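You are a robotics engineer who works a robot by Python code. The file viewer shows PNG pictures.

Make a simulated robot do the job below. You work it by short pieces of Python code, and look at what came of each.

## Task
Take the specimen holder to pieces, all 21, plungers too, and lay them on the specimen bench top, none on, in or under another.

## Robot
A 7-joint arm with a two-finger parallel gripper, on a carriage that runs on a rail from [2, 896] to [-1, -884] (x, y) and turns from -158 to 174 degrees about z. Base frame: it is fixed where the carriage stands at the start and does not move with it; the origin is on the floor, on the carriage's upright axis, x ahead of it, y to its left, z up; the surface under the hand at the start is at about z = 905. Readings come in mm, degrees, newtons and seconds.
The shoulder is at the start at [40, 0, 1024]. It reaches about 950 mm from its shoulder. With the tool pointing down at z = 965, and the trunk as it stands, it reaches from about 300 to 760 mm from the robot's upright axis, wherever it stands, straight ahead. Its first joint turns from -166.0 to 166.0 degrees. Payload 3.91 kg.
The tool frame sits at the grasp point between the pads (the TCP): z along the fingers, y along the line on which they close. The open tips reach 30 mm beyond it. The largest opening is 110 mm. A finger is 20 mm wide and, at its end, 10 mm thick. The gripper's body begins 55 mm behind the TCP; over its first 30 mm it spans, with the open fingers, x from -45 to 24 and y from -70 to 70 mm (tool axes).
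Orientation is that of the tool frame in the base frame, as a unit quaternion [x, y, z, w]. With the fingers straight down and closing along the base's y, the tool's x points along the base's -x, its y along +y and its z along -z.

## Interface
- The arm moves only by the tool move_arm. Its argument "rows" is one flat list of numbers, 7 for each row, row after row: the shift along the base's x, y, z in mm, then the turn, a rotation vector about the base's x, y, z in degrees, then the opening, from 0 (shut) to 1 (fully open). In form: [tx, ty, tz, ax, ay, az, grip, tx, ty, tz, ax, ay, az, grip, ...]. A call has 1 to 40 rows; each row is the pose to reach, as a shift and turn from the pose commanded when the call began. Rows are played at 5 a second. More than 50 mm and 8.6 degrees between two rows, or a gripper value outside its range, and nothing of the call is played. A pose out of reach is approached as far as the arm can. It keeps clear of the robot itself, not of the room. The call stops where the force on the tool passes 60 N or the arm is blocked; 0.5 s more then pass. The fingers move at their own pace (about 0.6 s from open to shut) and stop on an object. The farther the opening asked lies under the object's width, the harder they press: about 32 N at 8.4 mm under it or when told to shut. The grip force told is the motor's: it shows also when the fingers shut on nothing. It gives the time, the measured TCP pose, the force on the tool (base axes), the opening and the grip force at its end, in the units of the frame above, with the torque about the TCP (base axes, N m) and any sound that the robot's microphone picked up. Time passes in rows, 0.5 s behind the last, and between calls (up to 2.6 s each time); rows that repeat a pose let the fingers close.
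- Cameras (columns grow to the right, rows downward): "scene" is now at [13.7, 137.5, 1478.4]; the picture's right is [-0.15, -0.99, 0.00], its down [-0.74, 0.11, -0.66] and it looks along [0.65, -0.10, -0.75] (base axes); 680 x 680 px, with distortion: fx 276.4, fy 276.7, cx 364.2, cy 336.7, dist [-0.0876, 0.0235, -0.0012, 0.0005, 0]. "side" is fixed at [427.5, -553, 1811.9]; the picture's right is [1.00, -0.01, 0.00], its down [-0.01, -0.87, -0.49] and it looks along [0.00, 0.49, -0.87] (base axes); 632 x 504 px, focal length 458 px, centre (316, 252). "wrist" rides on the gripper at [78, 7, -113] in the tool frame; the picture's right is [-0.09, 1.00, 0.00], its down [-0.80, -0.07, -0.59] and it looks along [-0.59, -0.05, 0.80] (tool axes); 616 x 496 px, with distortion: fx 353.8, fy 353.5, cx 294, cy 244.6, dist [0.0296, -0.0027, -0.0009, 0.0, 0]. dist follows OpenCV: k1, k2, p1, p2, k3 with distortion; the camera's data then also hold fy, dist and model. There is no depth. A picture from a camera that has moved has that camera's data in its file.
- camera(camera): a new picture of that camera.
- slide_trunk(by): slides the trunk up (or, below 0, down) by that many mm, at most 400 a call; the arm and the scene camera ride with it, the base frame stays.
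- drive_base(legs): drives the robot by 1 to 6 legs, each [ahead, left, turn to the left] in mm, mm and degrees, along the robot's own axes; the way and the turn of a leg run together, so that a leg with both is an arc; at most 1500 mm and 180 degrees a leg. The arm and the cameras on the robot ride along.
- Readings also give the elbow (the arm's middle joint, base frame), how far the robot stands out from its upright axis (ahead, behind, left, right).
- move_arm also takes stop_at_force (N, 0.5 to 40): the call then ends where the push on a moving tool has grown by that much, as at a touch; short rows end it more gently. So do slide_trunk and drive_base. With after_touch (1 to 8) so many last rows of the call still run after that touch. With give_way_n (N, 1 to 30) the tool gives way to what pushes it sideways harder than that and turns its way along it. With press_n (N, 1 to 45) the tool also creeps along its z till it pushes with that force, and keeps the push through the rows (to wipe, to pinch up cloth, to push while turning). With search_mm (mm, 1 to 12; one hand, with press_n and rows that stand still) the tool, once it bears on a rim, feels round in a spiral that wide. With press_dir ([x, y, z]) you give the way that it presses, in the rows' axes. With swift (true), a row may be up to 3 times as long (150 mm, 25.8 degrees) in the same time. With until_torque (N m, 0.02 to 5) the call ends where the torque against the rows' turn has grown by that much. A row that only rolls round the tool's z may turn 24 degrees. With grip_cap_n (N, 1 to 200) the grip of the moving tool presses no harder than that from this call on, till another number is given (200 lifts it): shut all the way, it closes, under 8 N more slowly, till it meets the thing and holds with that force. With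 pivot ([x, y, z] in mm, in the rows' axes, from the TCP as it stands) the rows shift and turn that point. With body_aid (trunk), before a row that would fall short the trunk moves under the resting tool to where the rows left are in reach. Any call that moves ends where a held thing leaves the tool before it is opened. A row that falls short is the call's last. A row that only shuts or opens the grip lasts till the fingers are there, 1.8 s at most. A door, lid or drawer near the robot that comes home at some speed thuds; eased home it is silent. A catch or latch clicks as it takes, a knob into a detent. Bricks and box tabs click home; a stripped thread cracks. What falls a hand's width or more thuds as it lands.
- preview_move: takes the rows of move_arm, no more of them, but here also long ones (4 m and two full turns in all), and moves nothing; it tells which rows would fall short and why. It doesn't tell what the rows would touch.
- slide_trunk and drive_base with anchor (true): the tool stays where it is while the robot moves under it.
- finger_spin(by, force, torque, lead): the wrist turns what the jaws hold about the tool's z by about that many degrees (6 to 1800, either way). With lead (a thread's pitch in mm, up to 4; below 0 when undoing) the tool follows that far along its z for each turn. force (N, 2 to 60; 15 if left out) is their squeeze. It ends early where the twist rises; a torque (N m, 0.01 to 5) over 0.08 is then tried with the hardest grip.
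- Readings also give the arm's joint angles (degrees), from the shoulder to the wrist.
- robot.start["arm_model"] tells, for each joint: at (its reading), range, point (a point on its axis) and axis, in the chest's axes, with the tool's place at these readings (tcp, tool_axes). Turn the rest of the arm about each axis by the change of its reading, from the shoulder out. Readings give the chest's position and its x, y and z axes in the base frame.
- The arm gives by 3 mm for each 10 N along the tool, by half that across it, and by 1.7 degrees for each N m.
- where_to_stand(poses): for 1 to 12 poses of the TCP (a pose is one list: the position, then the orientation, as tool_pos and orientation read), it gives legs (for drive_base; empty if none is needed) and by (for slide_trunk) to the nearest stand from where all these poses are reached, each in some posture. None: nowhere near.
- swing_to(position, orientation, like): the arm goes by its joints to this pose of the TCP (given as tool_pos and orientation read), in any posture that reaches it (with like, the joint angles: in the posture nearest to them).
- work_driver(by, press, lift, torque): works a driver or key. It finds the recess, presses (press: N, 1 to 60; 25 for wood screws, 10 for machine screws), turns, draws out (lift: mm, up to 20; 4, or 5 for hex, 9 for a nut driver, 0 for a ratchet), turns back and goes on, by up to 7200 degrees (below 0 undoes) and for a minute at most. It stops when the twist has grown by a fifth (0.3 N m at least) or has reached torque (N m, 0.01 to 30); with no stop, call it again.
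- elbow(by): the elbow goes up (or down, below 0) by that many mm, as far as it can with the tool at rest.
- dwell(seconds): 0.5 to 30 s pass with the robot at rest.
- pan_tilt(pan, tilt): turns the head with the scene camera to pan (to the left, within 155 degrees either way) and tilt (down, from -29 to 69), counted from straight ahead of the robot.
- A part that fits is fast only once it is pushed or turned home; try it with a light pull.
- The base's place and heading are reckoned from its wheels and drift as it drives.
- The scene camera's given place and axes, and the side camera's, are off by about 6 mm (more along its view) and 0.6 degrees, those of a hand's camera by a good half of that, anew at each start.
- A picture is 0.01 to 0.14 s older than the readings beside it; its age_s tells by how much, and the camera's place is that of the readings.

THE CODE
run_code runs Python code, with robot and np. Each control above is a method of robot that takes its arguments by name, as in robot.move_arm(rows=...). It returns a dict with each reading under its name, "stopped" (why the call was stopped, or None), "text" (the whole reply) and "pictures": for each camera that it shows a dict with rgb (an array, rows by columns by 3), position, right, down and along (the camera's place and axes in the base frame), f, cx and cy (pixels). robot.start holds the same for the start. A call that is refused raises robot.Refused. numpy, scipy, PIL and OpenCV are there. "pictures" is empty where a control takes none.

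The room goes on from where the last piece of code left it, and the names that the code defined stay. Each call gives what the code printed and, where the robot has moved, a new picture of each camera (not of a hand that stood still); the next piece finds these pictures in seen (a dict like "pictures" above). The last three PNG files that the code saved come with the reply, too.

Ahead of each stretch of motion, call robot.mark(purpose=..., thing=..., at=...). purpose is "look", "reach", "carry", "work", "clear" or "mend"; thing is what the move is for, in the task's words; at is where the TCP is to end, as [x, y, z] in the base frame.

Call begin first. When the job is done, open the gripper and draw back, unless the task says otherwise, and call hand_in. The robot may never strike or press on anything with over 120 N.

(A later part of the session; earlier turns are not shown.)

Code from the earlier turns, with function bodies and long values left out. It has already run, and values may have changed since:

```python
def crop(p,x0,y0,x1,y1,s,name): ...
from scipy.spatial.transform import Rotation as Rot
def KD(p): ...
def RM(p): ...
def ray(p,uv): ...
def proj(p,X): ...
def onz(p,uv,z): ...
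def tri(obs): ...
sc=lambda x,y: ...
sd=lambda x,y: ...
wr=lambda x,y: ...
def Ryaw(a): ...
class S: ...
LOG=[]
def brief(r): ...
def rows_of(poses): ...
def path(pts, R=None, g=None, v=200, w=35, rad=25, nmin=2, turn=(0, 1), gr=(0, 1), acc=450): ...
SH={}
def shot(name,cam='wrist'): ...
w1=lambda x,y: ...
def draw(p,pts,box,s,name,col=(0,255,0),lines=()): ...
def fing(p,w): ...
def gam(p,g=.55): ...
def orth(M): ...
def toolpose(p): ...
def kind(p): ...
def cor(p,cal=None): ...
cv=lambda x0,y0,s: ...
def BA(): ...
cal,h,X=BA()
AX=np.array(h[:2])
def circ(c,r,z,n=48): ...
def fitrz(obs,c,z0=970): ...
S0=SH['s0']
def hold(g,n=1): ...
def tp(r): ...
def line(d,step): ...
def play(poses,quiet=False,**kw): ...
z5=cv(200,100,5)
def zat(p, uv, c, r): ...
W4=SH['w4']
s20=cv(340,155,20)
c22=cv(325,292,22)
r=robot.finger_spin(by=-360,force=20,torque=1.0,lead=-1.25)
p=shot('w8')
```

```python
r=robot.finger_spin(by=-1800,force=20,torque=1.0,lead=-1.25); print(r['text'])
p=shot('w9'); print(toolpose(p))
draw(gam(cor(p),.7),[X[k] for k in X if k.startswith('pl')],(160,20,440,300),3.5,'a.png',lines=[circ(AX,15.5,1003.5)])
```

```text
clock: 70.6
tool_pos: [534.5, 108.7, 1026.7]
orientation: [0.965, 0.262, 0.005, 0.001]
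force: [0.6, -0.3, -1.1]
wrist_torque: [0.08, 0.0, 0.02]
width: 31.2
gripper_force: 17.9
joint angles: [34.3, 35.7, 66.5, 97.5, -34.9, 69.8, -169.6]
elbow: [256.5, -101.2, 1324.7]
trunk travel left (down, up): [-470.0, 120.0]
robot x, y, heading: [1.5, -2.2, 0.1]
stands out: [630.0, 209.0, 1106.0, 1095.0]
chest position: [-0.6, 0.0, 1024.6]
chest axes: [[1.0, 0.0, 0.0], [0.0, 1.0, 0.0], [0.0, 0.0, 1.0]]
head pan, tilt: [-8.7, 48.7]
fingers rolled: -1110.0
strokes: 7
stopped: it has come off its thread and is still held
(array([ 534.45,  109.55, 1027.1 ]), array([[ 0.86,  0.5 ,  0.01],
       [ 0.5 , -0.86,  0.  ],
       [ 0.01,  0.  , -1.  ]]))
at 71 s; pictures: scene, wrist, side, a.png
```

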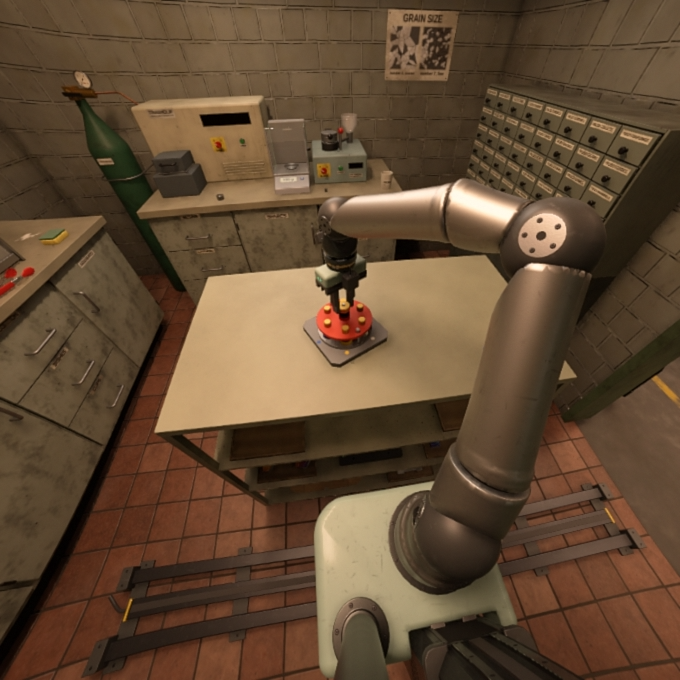

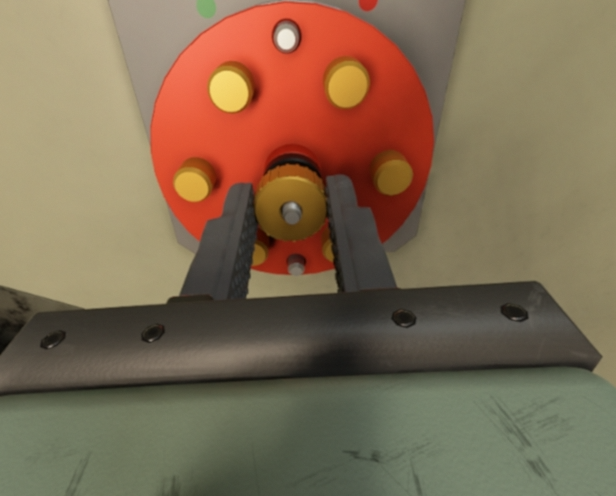

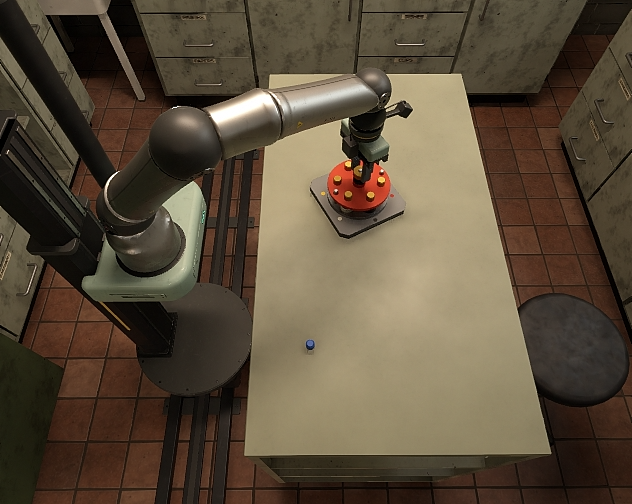

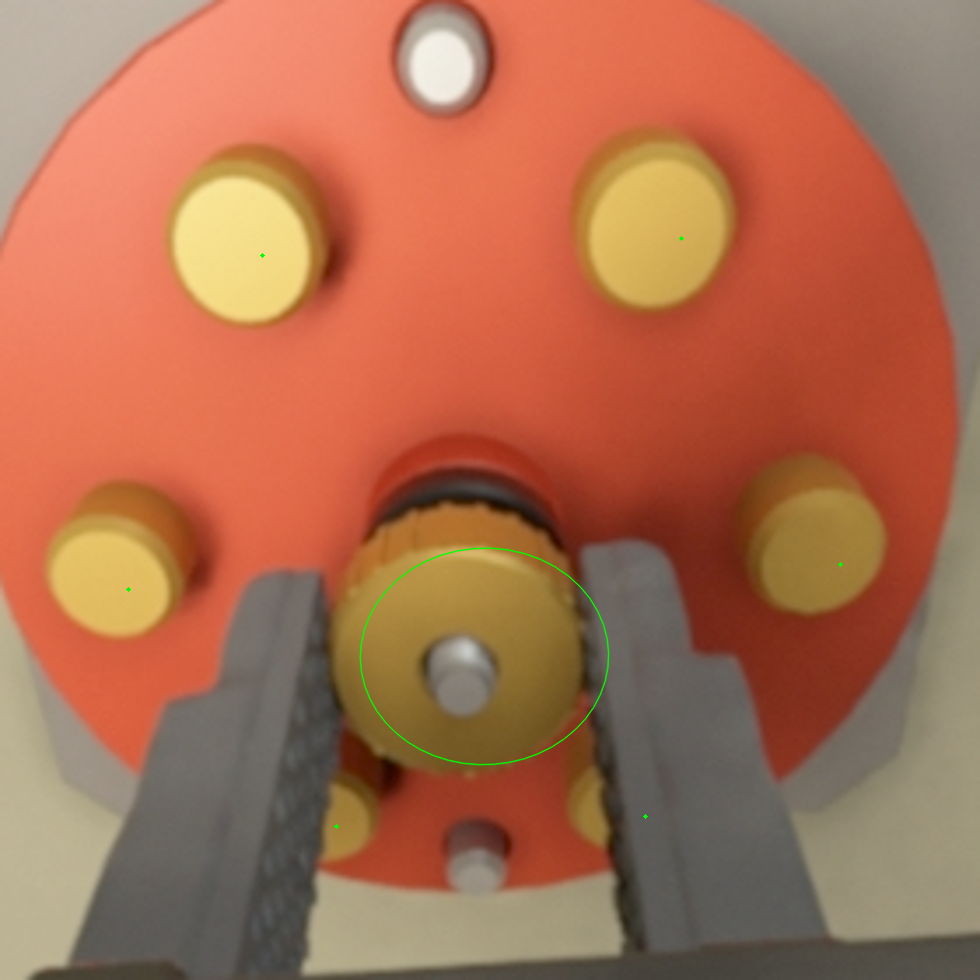

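```python
S.p=np.array([534.4,108.7,1027.0]); S.R=Ryaw(210); S.g=0
robot.mark(purpose='carry',thing='knurled nut of the specimen holder',at=[490,-260,938])
r=play(line((0,0,26),5),stop_at_force=8,grip_cap_n=20); shot('w10'); shot('s10','side'); shot('c10','scene')
crop(gam(SH['w10'],.7),200,80,400,280,5,'a.png')
if not r['stopped']:
    r=play(path([(534.4,108.7,1075),(490,-260,1030),(490,-260,950)],R=Ryaw(80),v=240,w=42,rad=[20,70],turn=(0,.95)))
    r=play(line((0,0,-18),2),stop_at_force=2.5); shot('w11')
    crop(gam(SH['w11'],.7),200,100,400,300,5,'b.png')
    crop(gam(shot('s11','side'),.7),340,155,385,205,20,'c.png')
```

```text
t72.2 tcp[ 534.94  107.78 1052.87] d[ 0.54 -0.92 -0.13] re[ 0.06 -0.65  0.17] F[-0.5, 0.3, -0.1] T[0.03, 0.02, -0.01] w31.2 gf17.6 j7 -166.4  
t76.4 tcp[ 490.42 -261.54  949.97] d[ 0.42 -1.54 -0.03] re[-0.39  0.35  0.09] F[-0.2, 0.0, -0.7] T[-0.02, -0.02, 0.01] w31.2 gf18.1 j7 -89.4  
t78.6 tcp[ 489.56 -261.    937.58] d[-0.44 -1.    0.  ] re[-0.4   0.58  0.25] F[0.6, 0.5, 0.2] T[-0.03, 0.02, 0.01] w31.2 gf17.5 j7 -89.0 stopped in row 9: the force on the tool changed by as much as was asked; the commanded pose now lies on the row's line, as far along as the tool got
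at 79 s; pictures: scene, wrist, side, a.png, b.png, c.png
```

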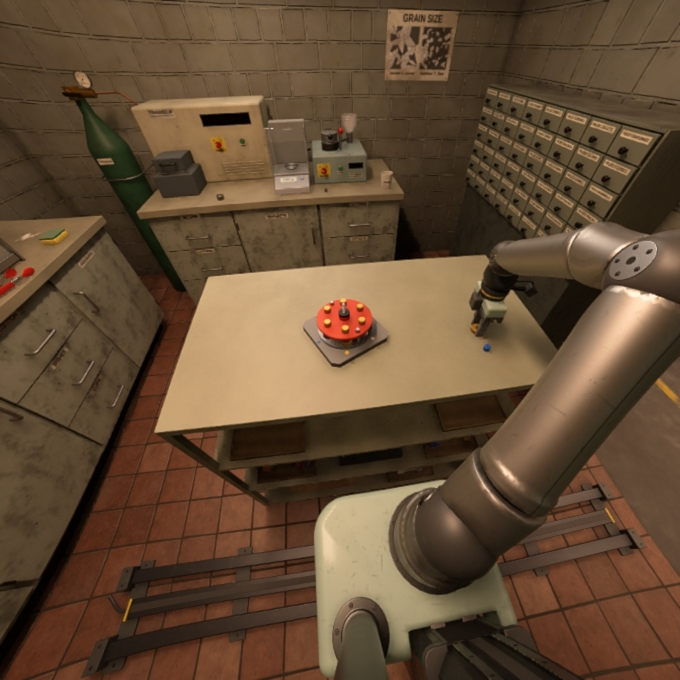

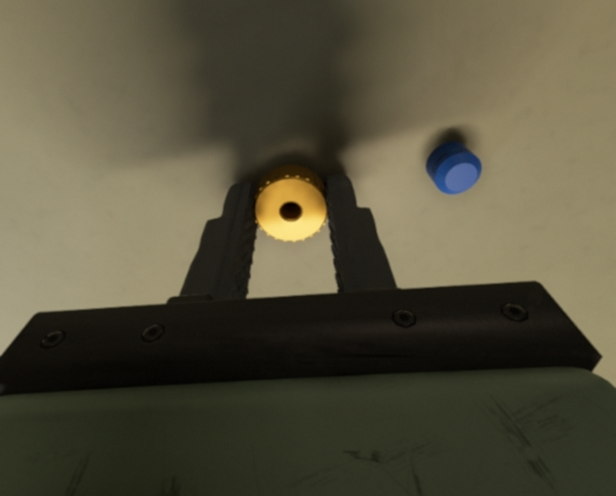

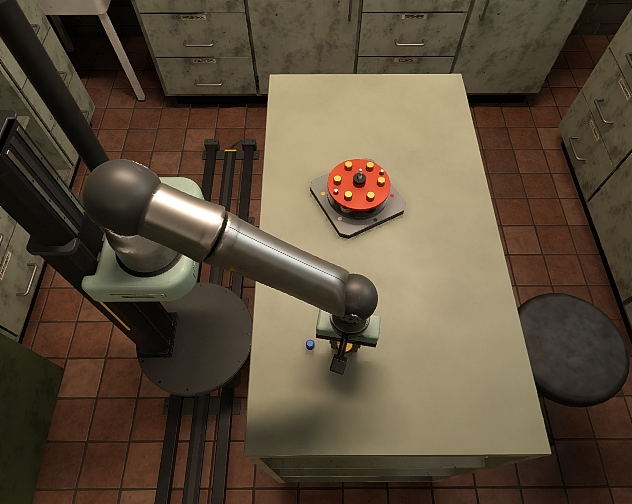

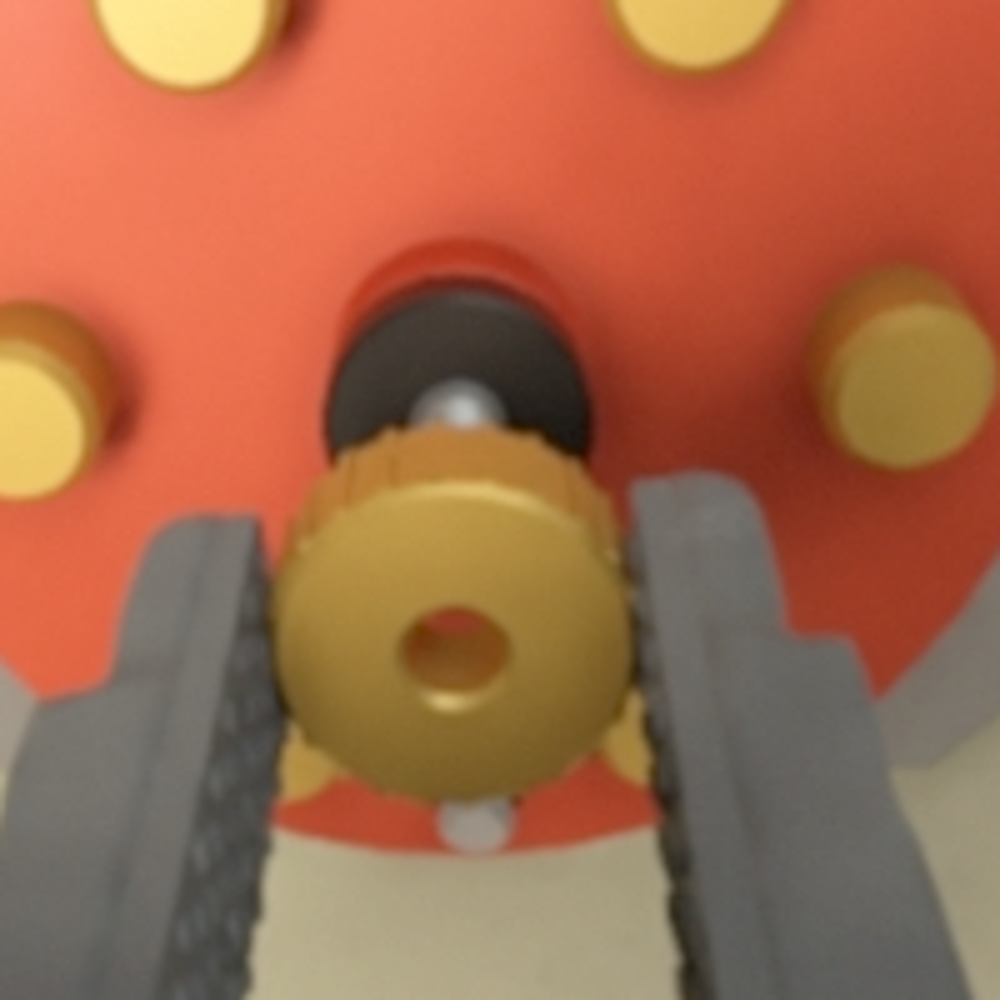

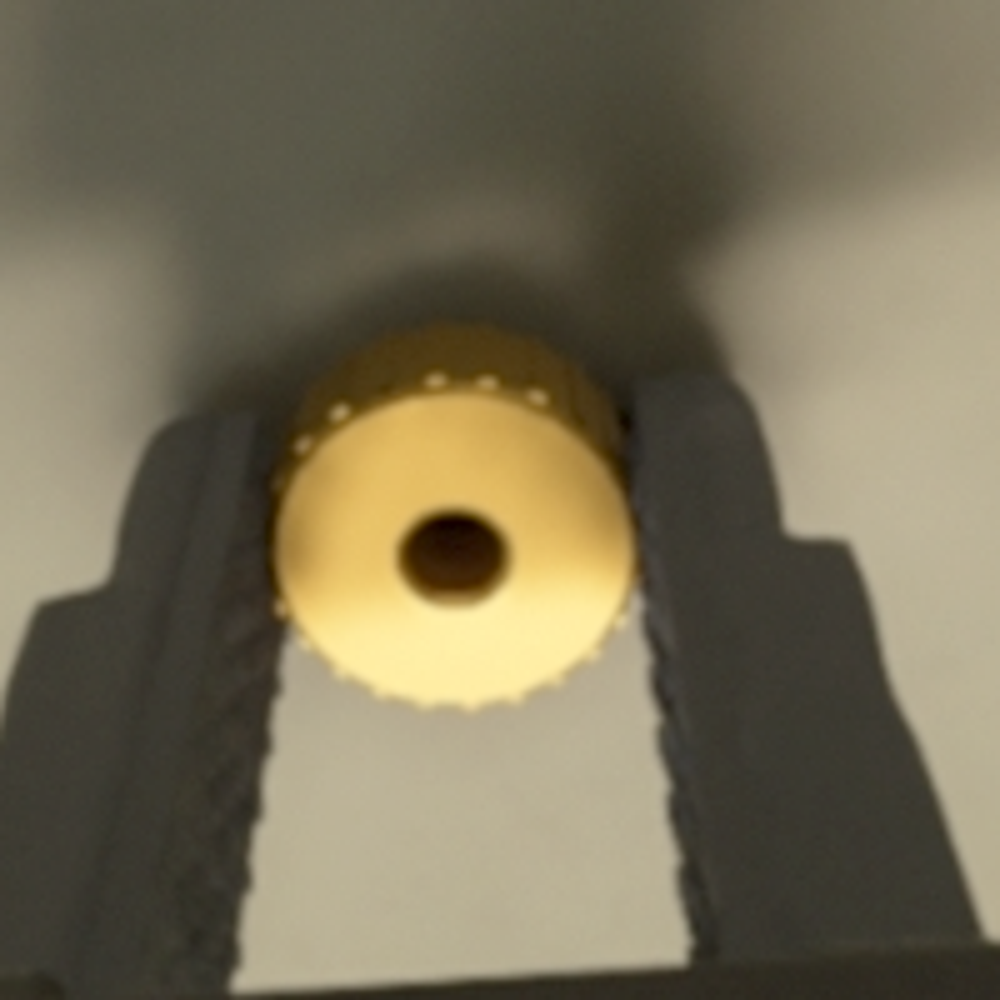

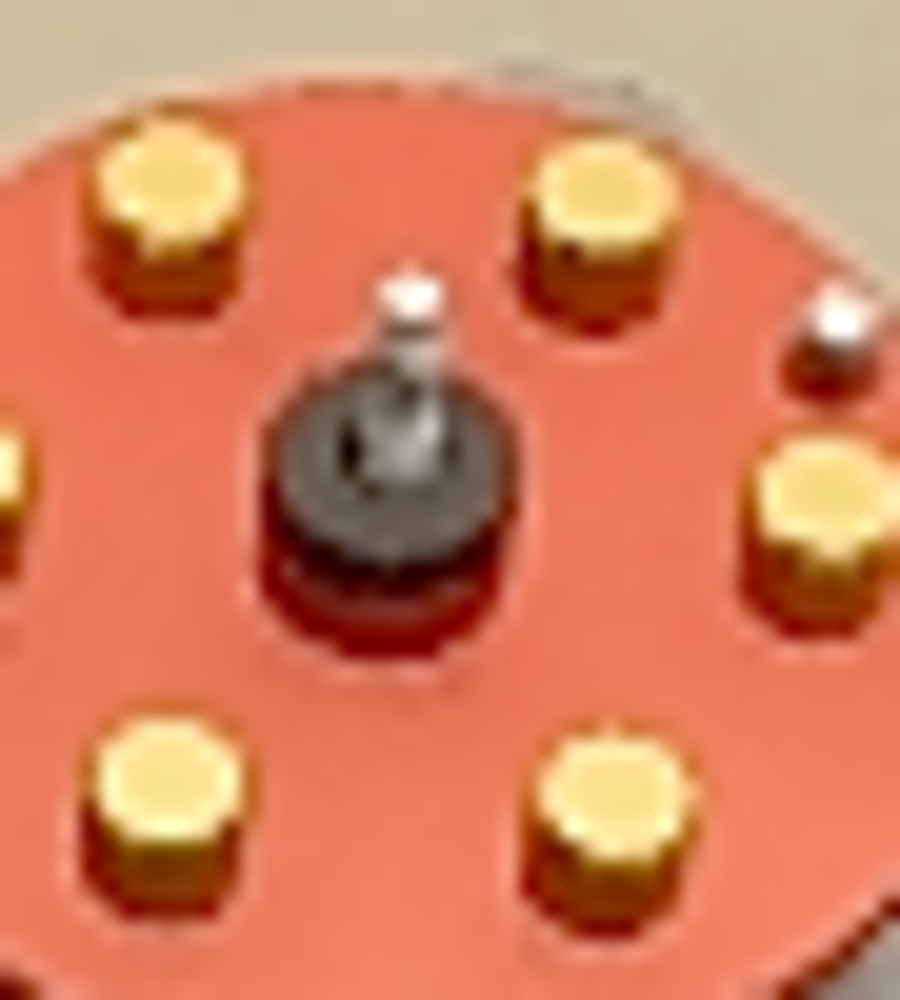

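```python
print([zat(SH['s11'],s20(392,y),AX,r) for y,r in[(565,13.5),(598,14),(622,15),(660,15)]])
robot.mark(purpose='clear',thing='knurled nut of the specimen holder',at=[490,-260,937.6])
r=play(hold(44))
robot.mark(purpose='reach',thing='black washer of the specimen holder',at=[534.4,106.5,1009])
S.R=Rot.from_rotvec([-.2,.15,0],degrees=True)*S.R
r=play(path([(490,-260,1040),(534.4,107,1085),(534.4,107,1009.5)],R=Ryaw(-3),v=240,w=42,rad=[75,35],turn=(.08,.88)))
print(r['joint angles'],r['tool_pos'],r['orientation'])
p=shot('w12')
draw(gam(cor(p),.7),[X[k] for k in X if k.startswith('pl')],(160,20,440,300),3.5,'a.png',lines=[circ(AX,14,984),circ(AX,14,976)[16:33],circ(AX,15,965)[16:33]])
```

```text
[np.float64(981.2619275571898), np.float64(975.8597000473927), np.float64(972.7201255409341), np.float64(965.6028119841683)]
t79.1 tcp[ 489.46 -261.01  937.47] d[-0.54 -1.01 -0.11] re[-0.4   0.58  0.26] F[0.1, 0.9, 0.6] T[0.03, 0.0, 0.01] w44.1 gf0.1 j7 -89.0  
t82.8 tcp[ 533.62  107.66 1007.73] d[-0.78  0.66 -1.77] re[0.09 0.18 0.33] F[-0.3, -0.1, -0.6] T[0.02, 0.0, -0.03] w44.1 gf0.1 j7 28.6  
[15.2, 25.5, 35.8, 98.6, -16.5, 61.5, 28.6] [534.7, 107.0, 1007.2] [0.022, 1.0, 0.001, -0.002]
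at 83 s; pictures: scene, wrist, side, a.png
```

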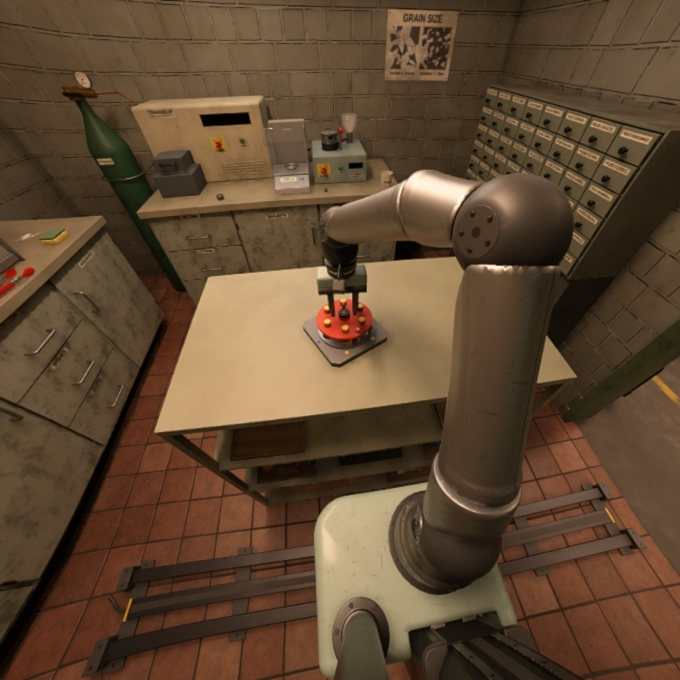

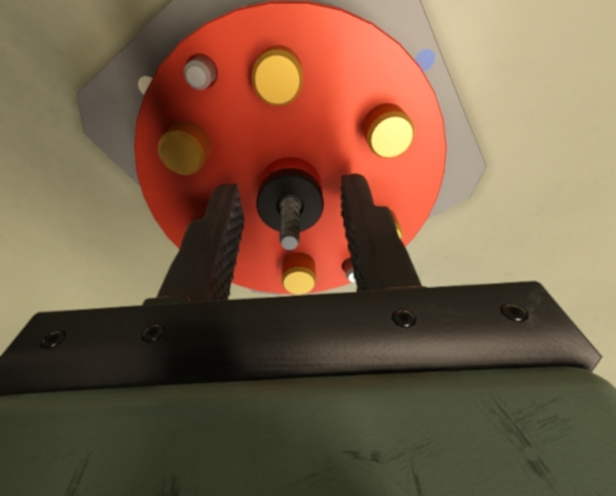

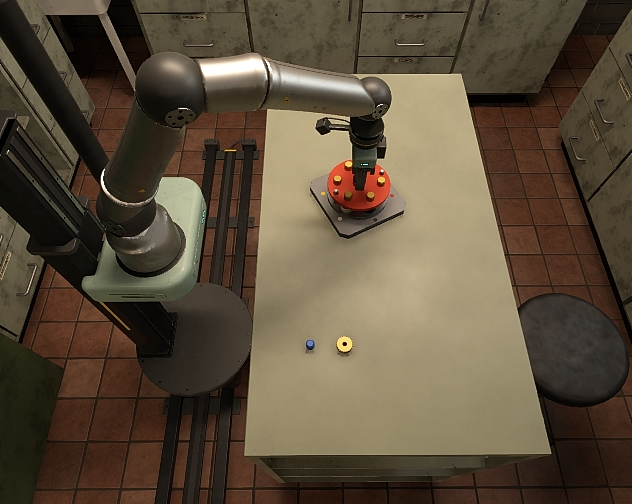

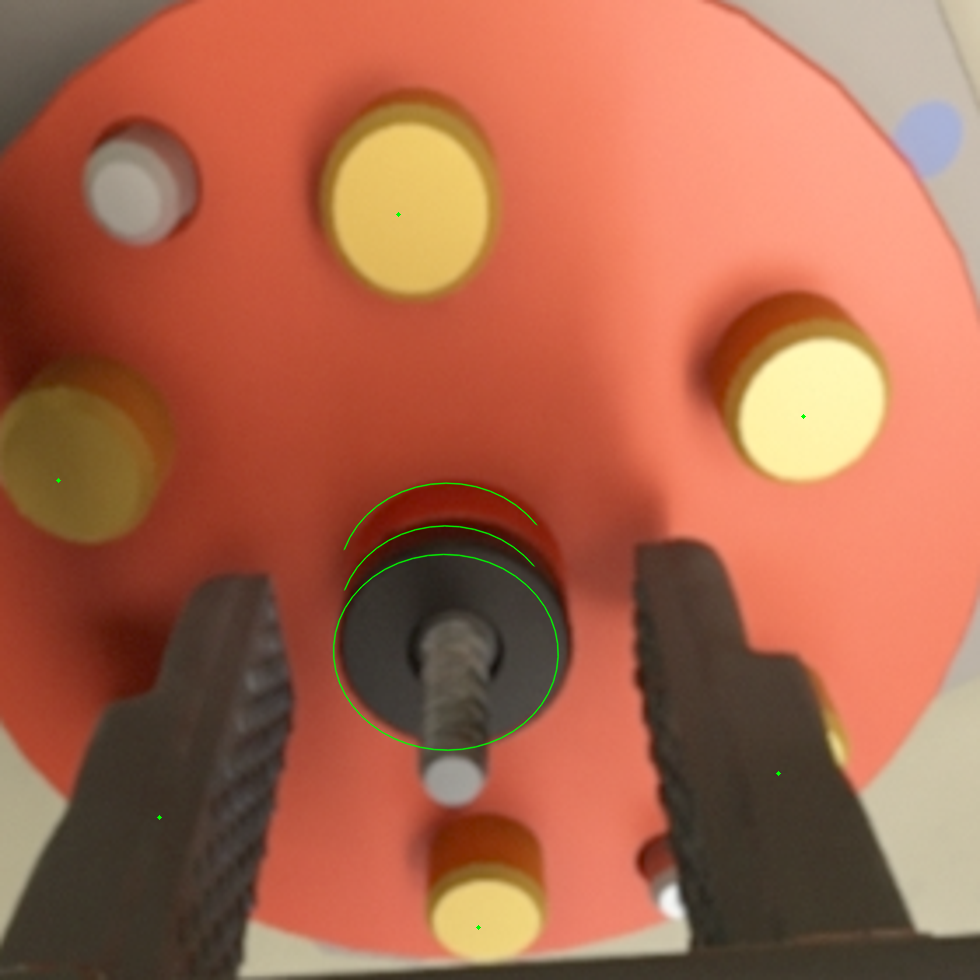

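```python
r=play(hold(0),grip_cap_n=15); shot('w13')
robot.mark(purpose='carry',thing='black washer of the specimen holder',at=[560,-260,937])
r=play(line((0,0,42),5),stop_at_force=4); p=shot('w14')
crop(gam(SH['w13'],.7),200,100,400,300,5,'a.png')
crop(gam(p,.7),200,80,400,280,5,'b.png')
```

```text
t84.2 tcp[ 533.01  106.89 1009.26] d[-1.39 -0.11 -0.24] re[0.06 0.24 0.33] F[0.3, -0.9, -0.5] T[-0.01, -0.01, 0.01] w28.5 gf15.6 j7 28.5  
t86.5 tcp[ 533.67  105.43 1052.46] d[-0.73 -1.57  0.96] re[0.05 0.32 0.38] F[0.9, 0.3, -0.4] T[0.05, 0.02, 0.0] w28.5 gf15.6 j7 26.6
at 86 s; pictures: scene, wrist, side, a.png, b.png
```

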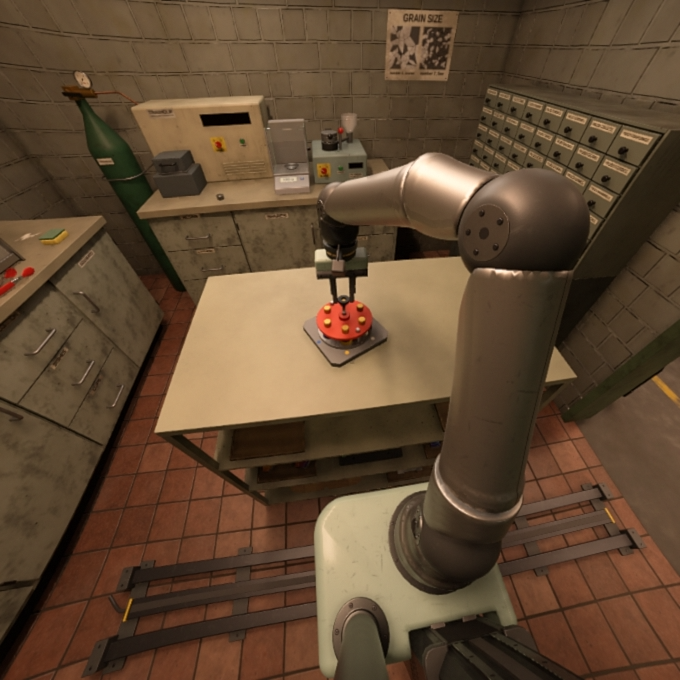

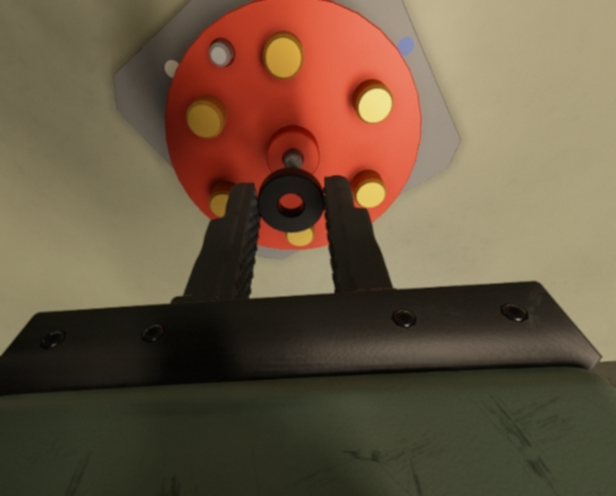

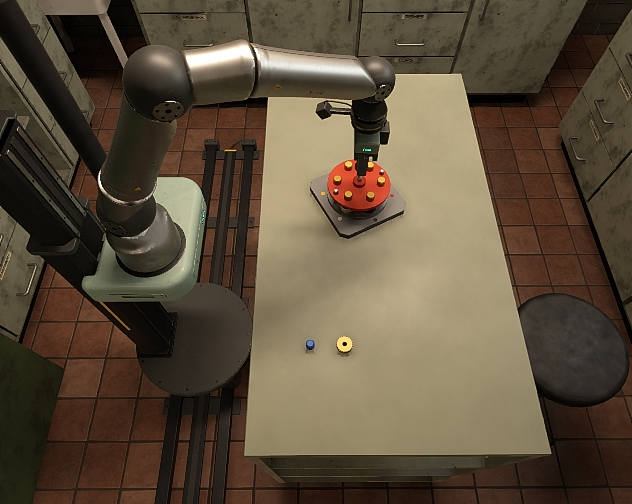

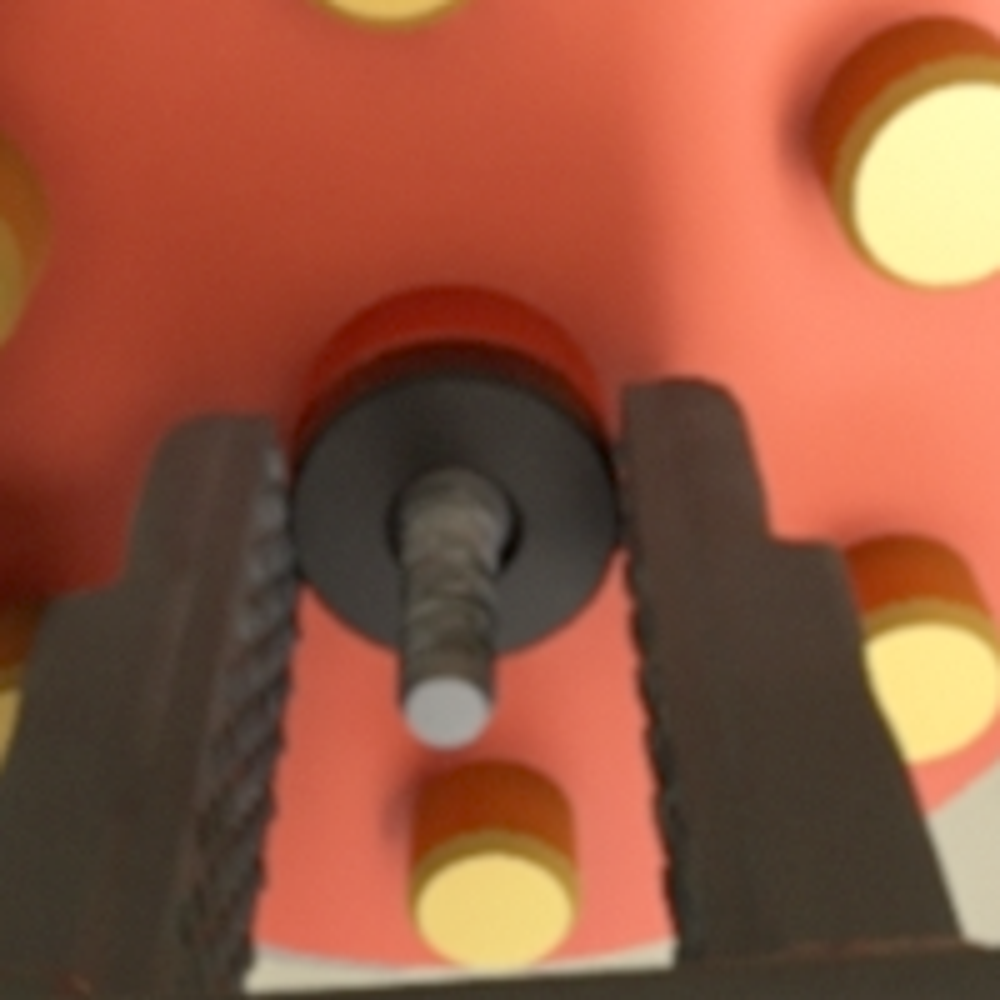

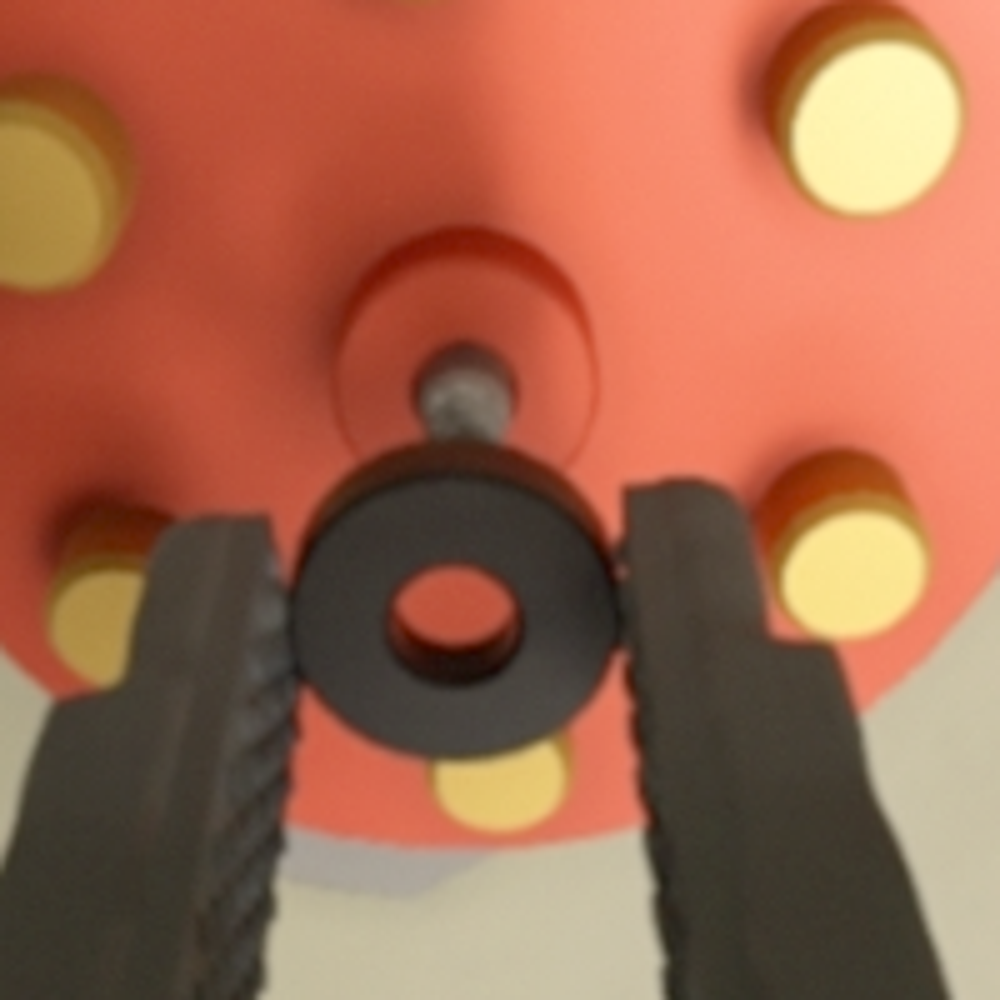

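```python
S.R=Rot.from_rotvec([0,.15,.3],degrees=True)*S.R
r=play(path([(534.4,107,1066),(560,-260,1020),(560,-260,946)],R=Ryaw(-3),v=240,rad=[14,65]))
r=play(line((0,0,-14),2),stop_at_force=2.5); shot('w15')
assert r['stopped']
robot.mark(purpose='clear',thing='black washer of the specimen holder',at=list(S.p))
r=play(hold(38))
T=X['pl_nr'][:2]+[.4,1.2]
robot.mark(purpose='reach',thing='plunger',at=[T[0],T[1],999])
r=play(path([(560,-260,1025),(T[0],T[1],1062),(T[0],T[1],999)],g=31,v=240,rad=[65,35],gr=(.2,.7)))
p=shot('w16')
draw(gam(cor(p),.7),[X[k] for k in X if k.startswith('pl')],(160,60,440,300),4,'a.png')
```

```text
t89.3 tcp[ 559.15 -260.76  945.54] d[-0.85 -0.76 -0.46] re[ 0.16 -0.13 -0.15] F[0.0, 0.4, -0.3] T[0.0, 0.0, -0.01] w28.5 gf15.9 j7 -10.7  
t91.0 tcp[ 558.47 -262.87  936.65] d[-1.53 -2.87  0.  ] re[ 0.22 -0.14 -0.18] F[-0.5, -0.3, -0.2] T[0.01, 0.0, 0.01] w28.5 gf15.3 j7 -10.6 stopped in row 6: the force on the tool changed by as much as was asked; the commanded pose now lies on the row's line, as far along as the tool got 
t91.6 tcp[ 558.36 -262.88  936.54] d[-1.64 -2.88 -0.11] re[ 0.22 -0.13 -0.18] F[0.1, -0.4, 0.3] T[-0.01, 0.0, 0.01] w37.8 gf0.0 j7 -10.6  
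t94.5 tcp[505.78  65.35 998.55] d[-1.85  0.02 -0.45] re[ 0.06  0.1  -0.21] F[0.6, -0.6, -0.9] T[0.01, 0.02, 0.0] w30.6 gf0.0 j7 22.8
at 94 s; pictures: scene, wrist, side, a.png
```

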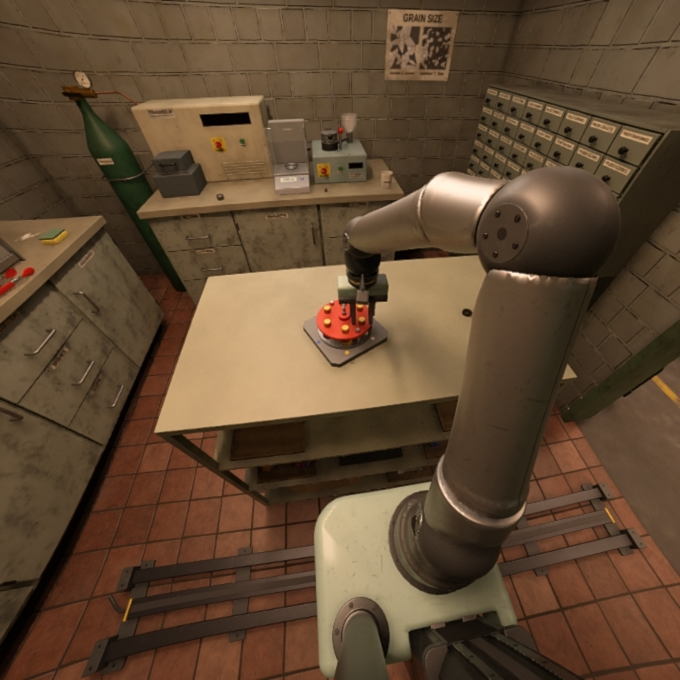

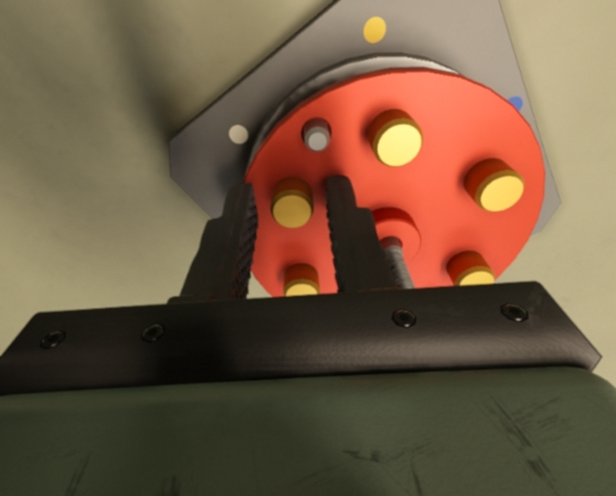

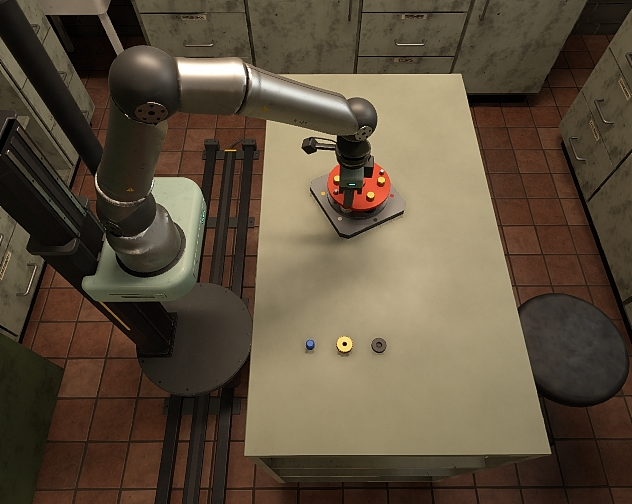

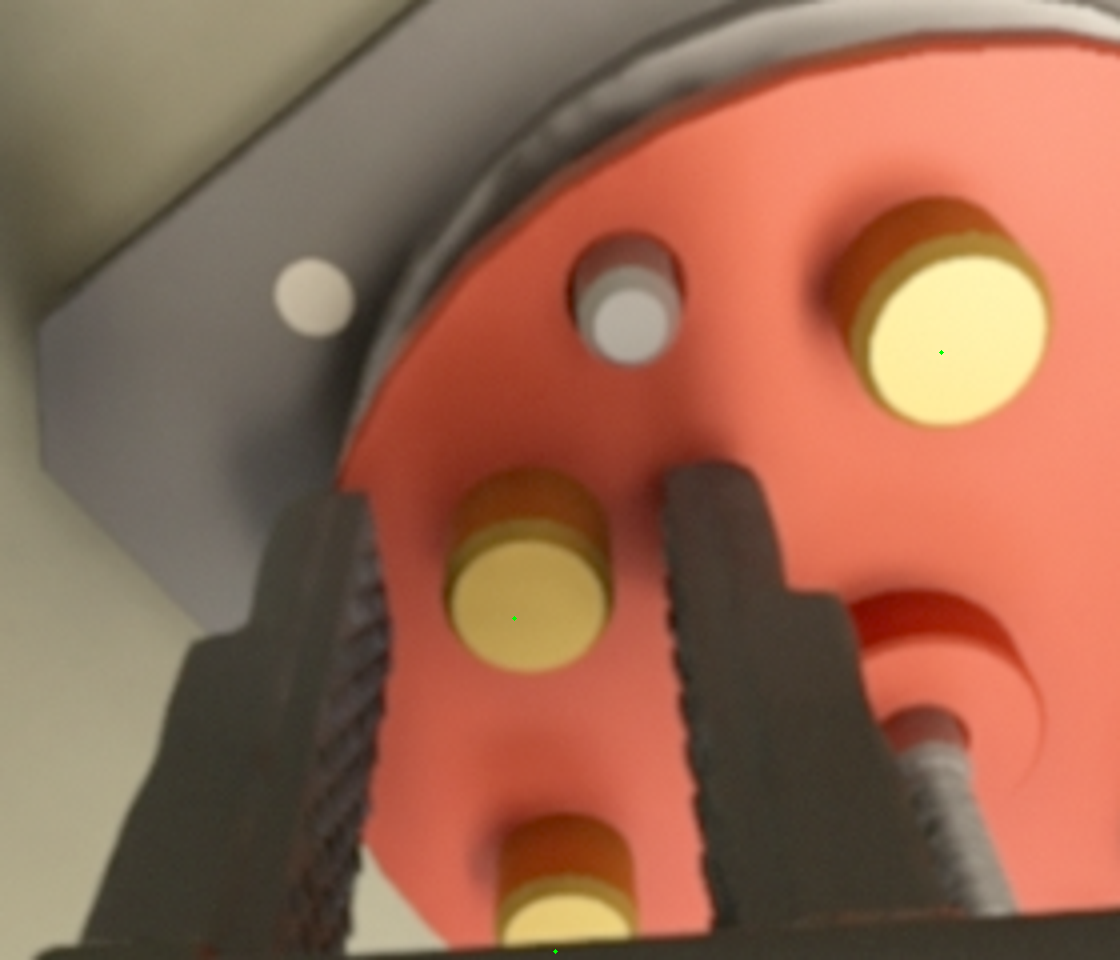

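```python
r=play(hold(0),grip_cap_n=20); shot('w17'); zg=S.act[2]
robot.mark(purpose='carry',thing='plunger',at=[420,-175,960])
r=play(line((0,0,50),5),stop_at_force=10); p=shot('w18'); q=shot('s18','side'); c=shot('c18','scene')
crop(gam(p,.7),200,60,400,260,5,'a.png')
crop(gam(q,.7),320,160,380,220,16,'b.png')
crop(gam(c,.7),330,285,390,345,16,'c.png')
```

```text
t95.2 tcp[505.84  65.71 998.48] d[-1.8   0.37 -0.52] re[ 0.07  0.08 -0.2 ] F[-0.3, 1.1, -0.3] T[0.01, 0.01, 0.03] w18.1 gf15.6 j7 22.8  
t97.7 tcp[ 505.59   64.84 1049.34] d[-2.04 -0.5   0.34] re[ 0.14  0.1  -0.21] F[0.0, 0.3, 0.3] T[0.04, 0.0, -0.01] w18.0 gf18.1 j7 21.2  heard pop
at 98 s; pictures: scene, wrist, side, a.png, b.png, c.png
```

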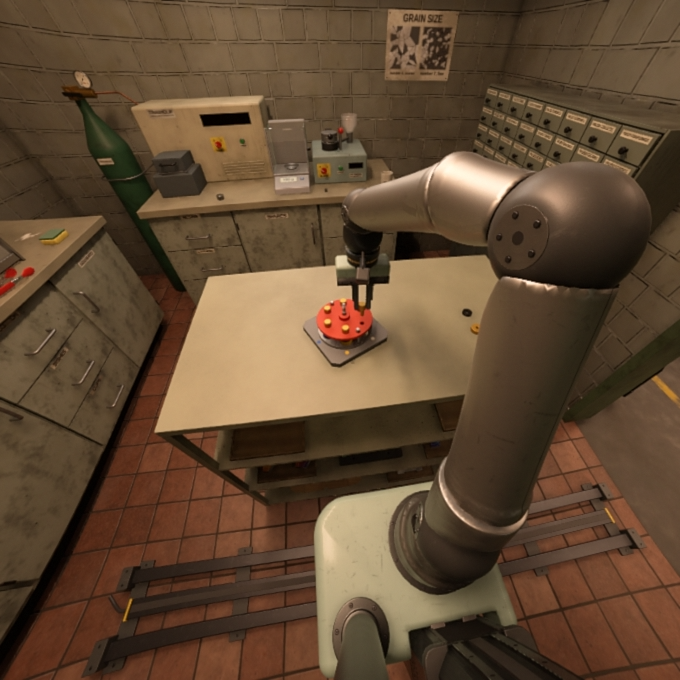

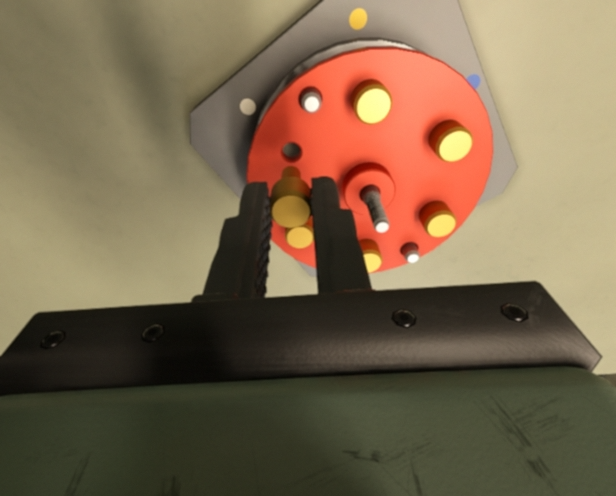

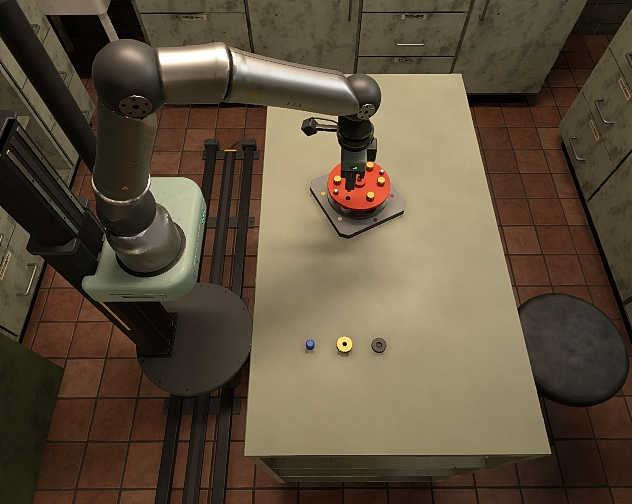

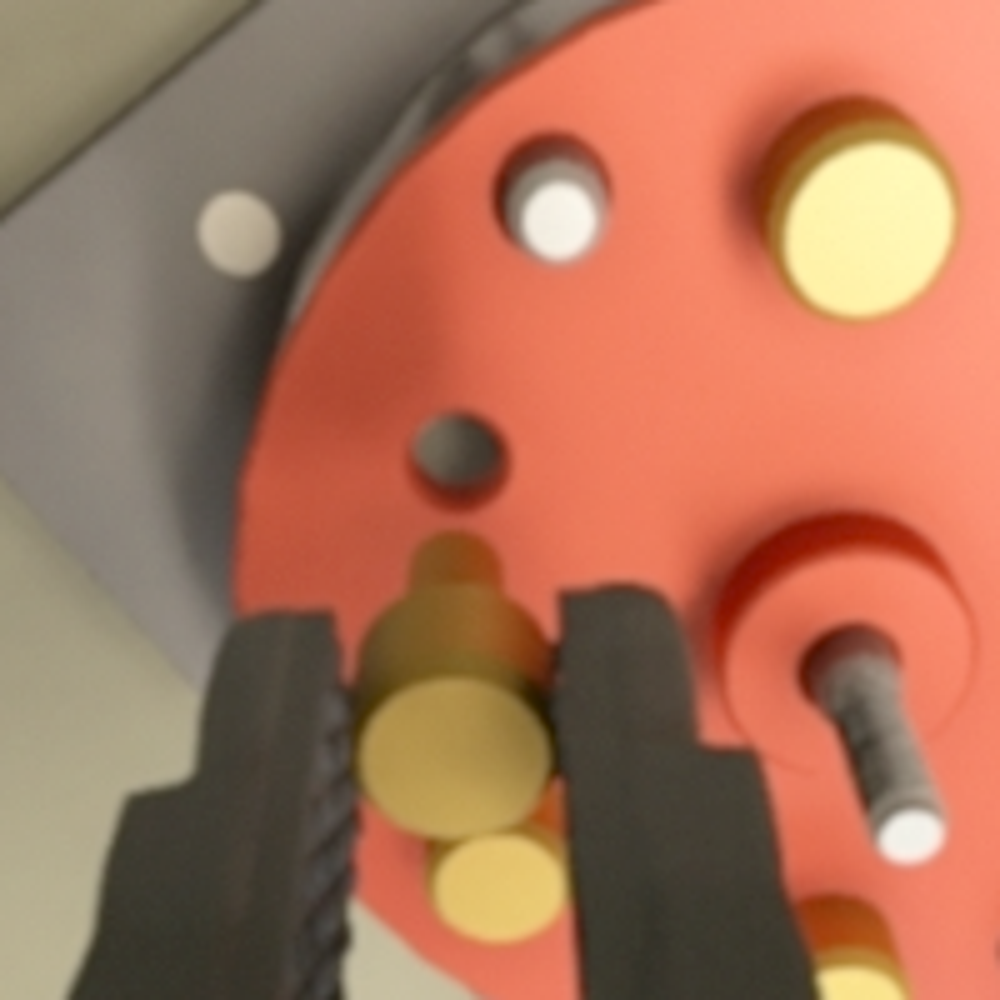

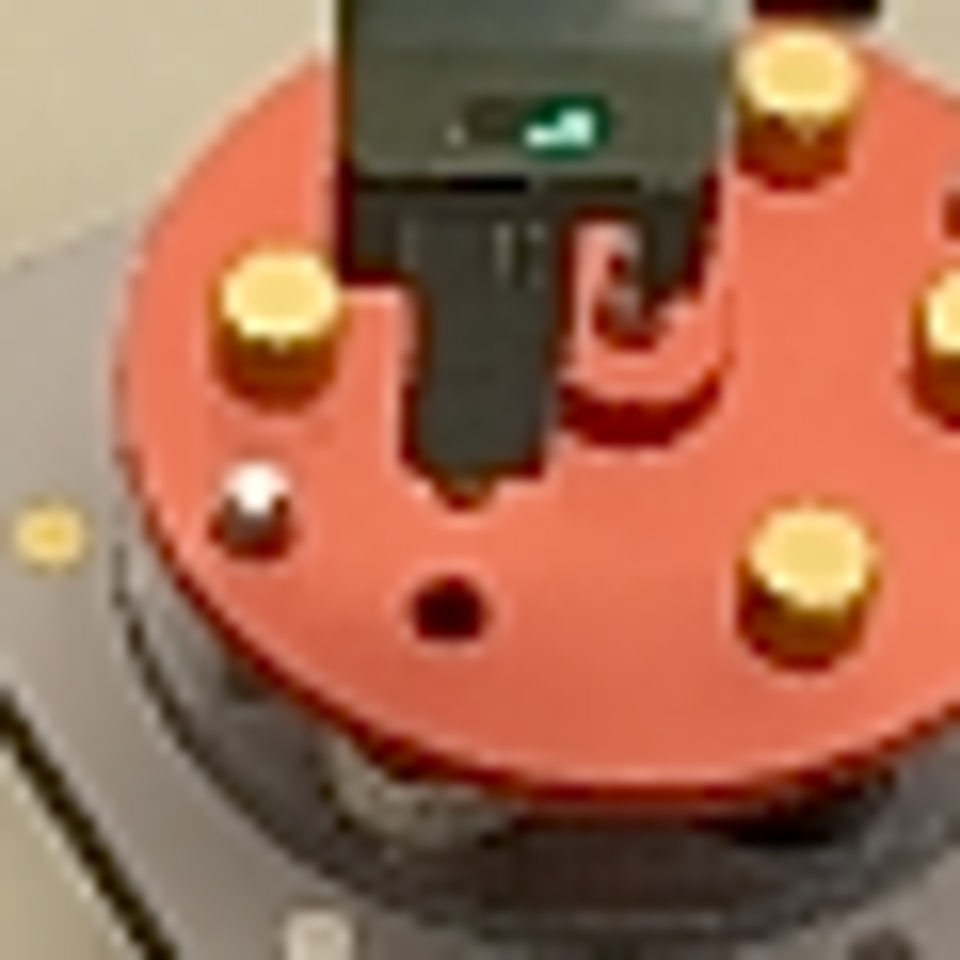

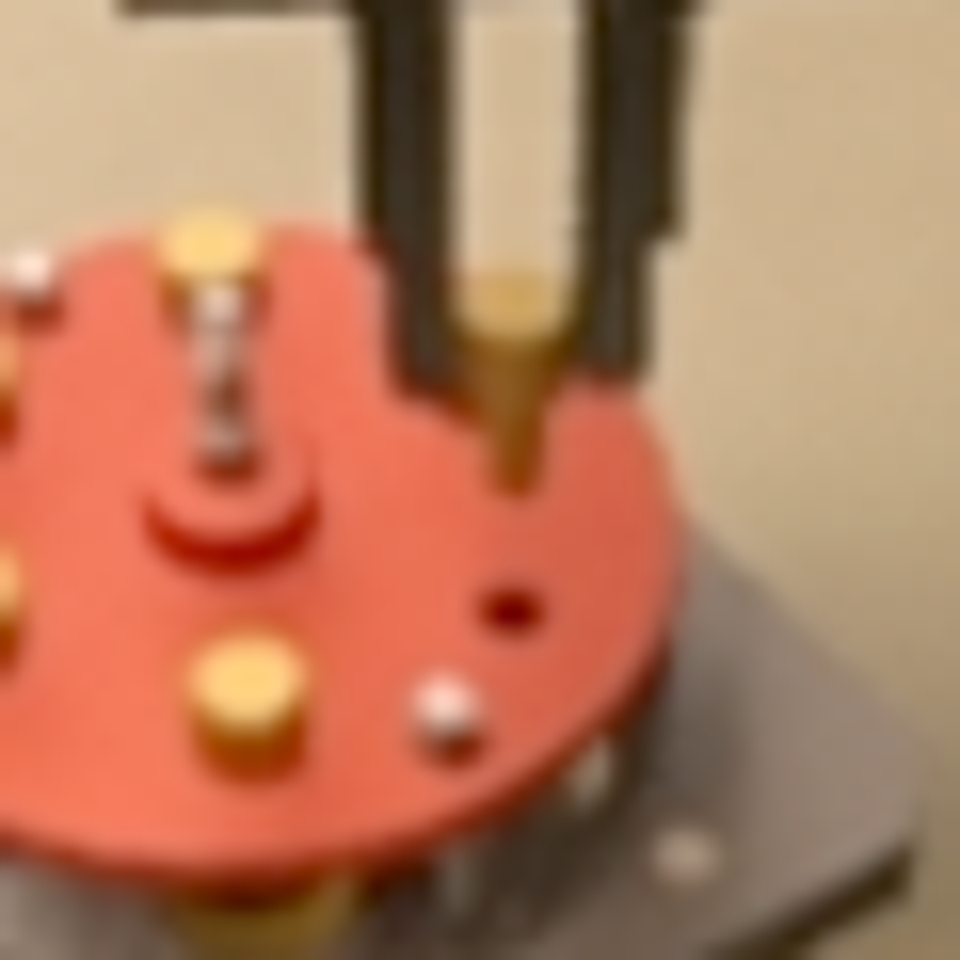

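```python
W=SH['w18']; u=cv(200,60,5); c_,Rt=toolpose(W)
top=onz(cor(W),u(454,757),c_[2]-19); print('top',top-c_, 'foot',zat(W,u(455,532),top[:2],4.8)-c_[2],'head bottom',zat(W,u(455,582),top[:2],9.2)-c_[2])
print(onz(cor(W),u(410,575),c_[2]-52)-onz(cor(W),u(500,570),c_[2]-52))
robot.mark(purpose='carry',thing='plunger',at=[390,-175,958])
r=play(path([(S.p[0],S.p[1],1062),(390,-175,1035),(390,-175,972)],v=240,rad=[13,55]))
r=play(line((0,0,-22),2),stop_at_force=2); p=shot('w19')
crop(gam(p,.7),200,100,400,300,5,'a.png')
```

```text
top [  0.1    0.01 -19.  ] foot -54.373948478432226 head bottom -33.64390867305144
[-0.79 -8.92  0.  ]
t100.0 tcp[ 388.28 -176.37  972.22] d[-1.72 -1.37  0.22] re[-0.01  0.21 -0.13] F[0.9, 0.0, -0.7] T[-0.01, 0.02, 0.02] w18.0 gf18.9 j7 -18.7  
t101.8 tcp[ 388.58 -176.75  962.96] d[-1.42 -1.75  0.  ] re[ 0.04  0.1  -0.27] F[0.6, 0.6, -0.8] T[0.01, -0.01, 0.0] w18.0 gf18.3 j7 -18.1 stopped in row 7: the force on the tool changed by as much as was asked; the commanded pose now lies on the row's line, as far along as the tool got
at 102 s; pictures: scene, wrist, side, a.png
```

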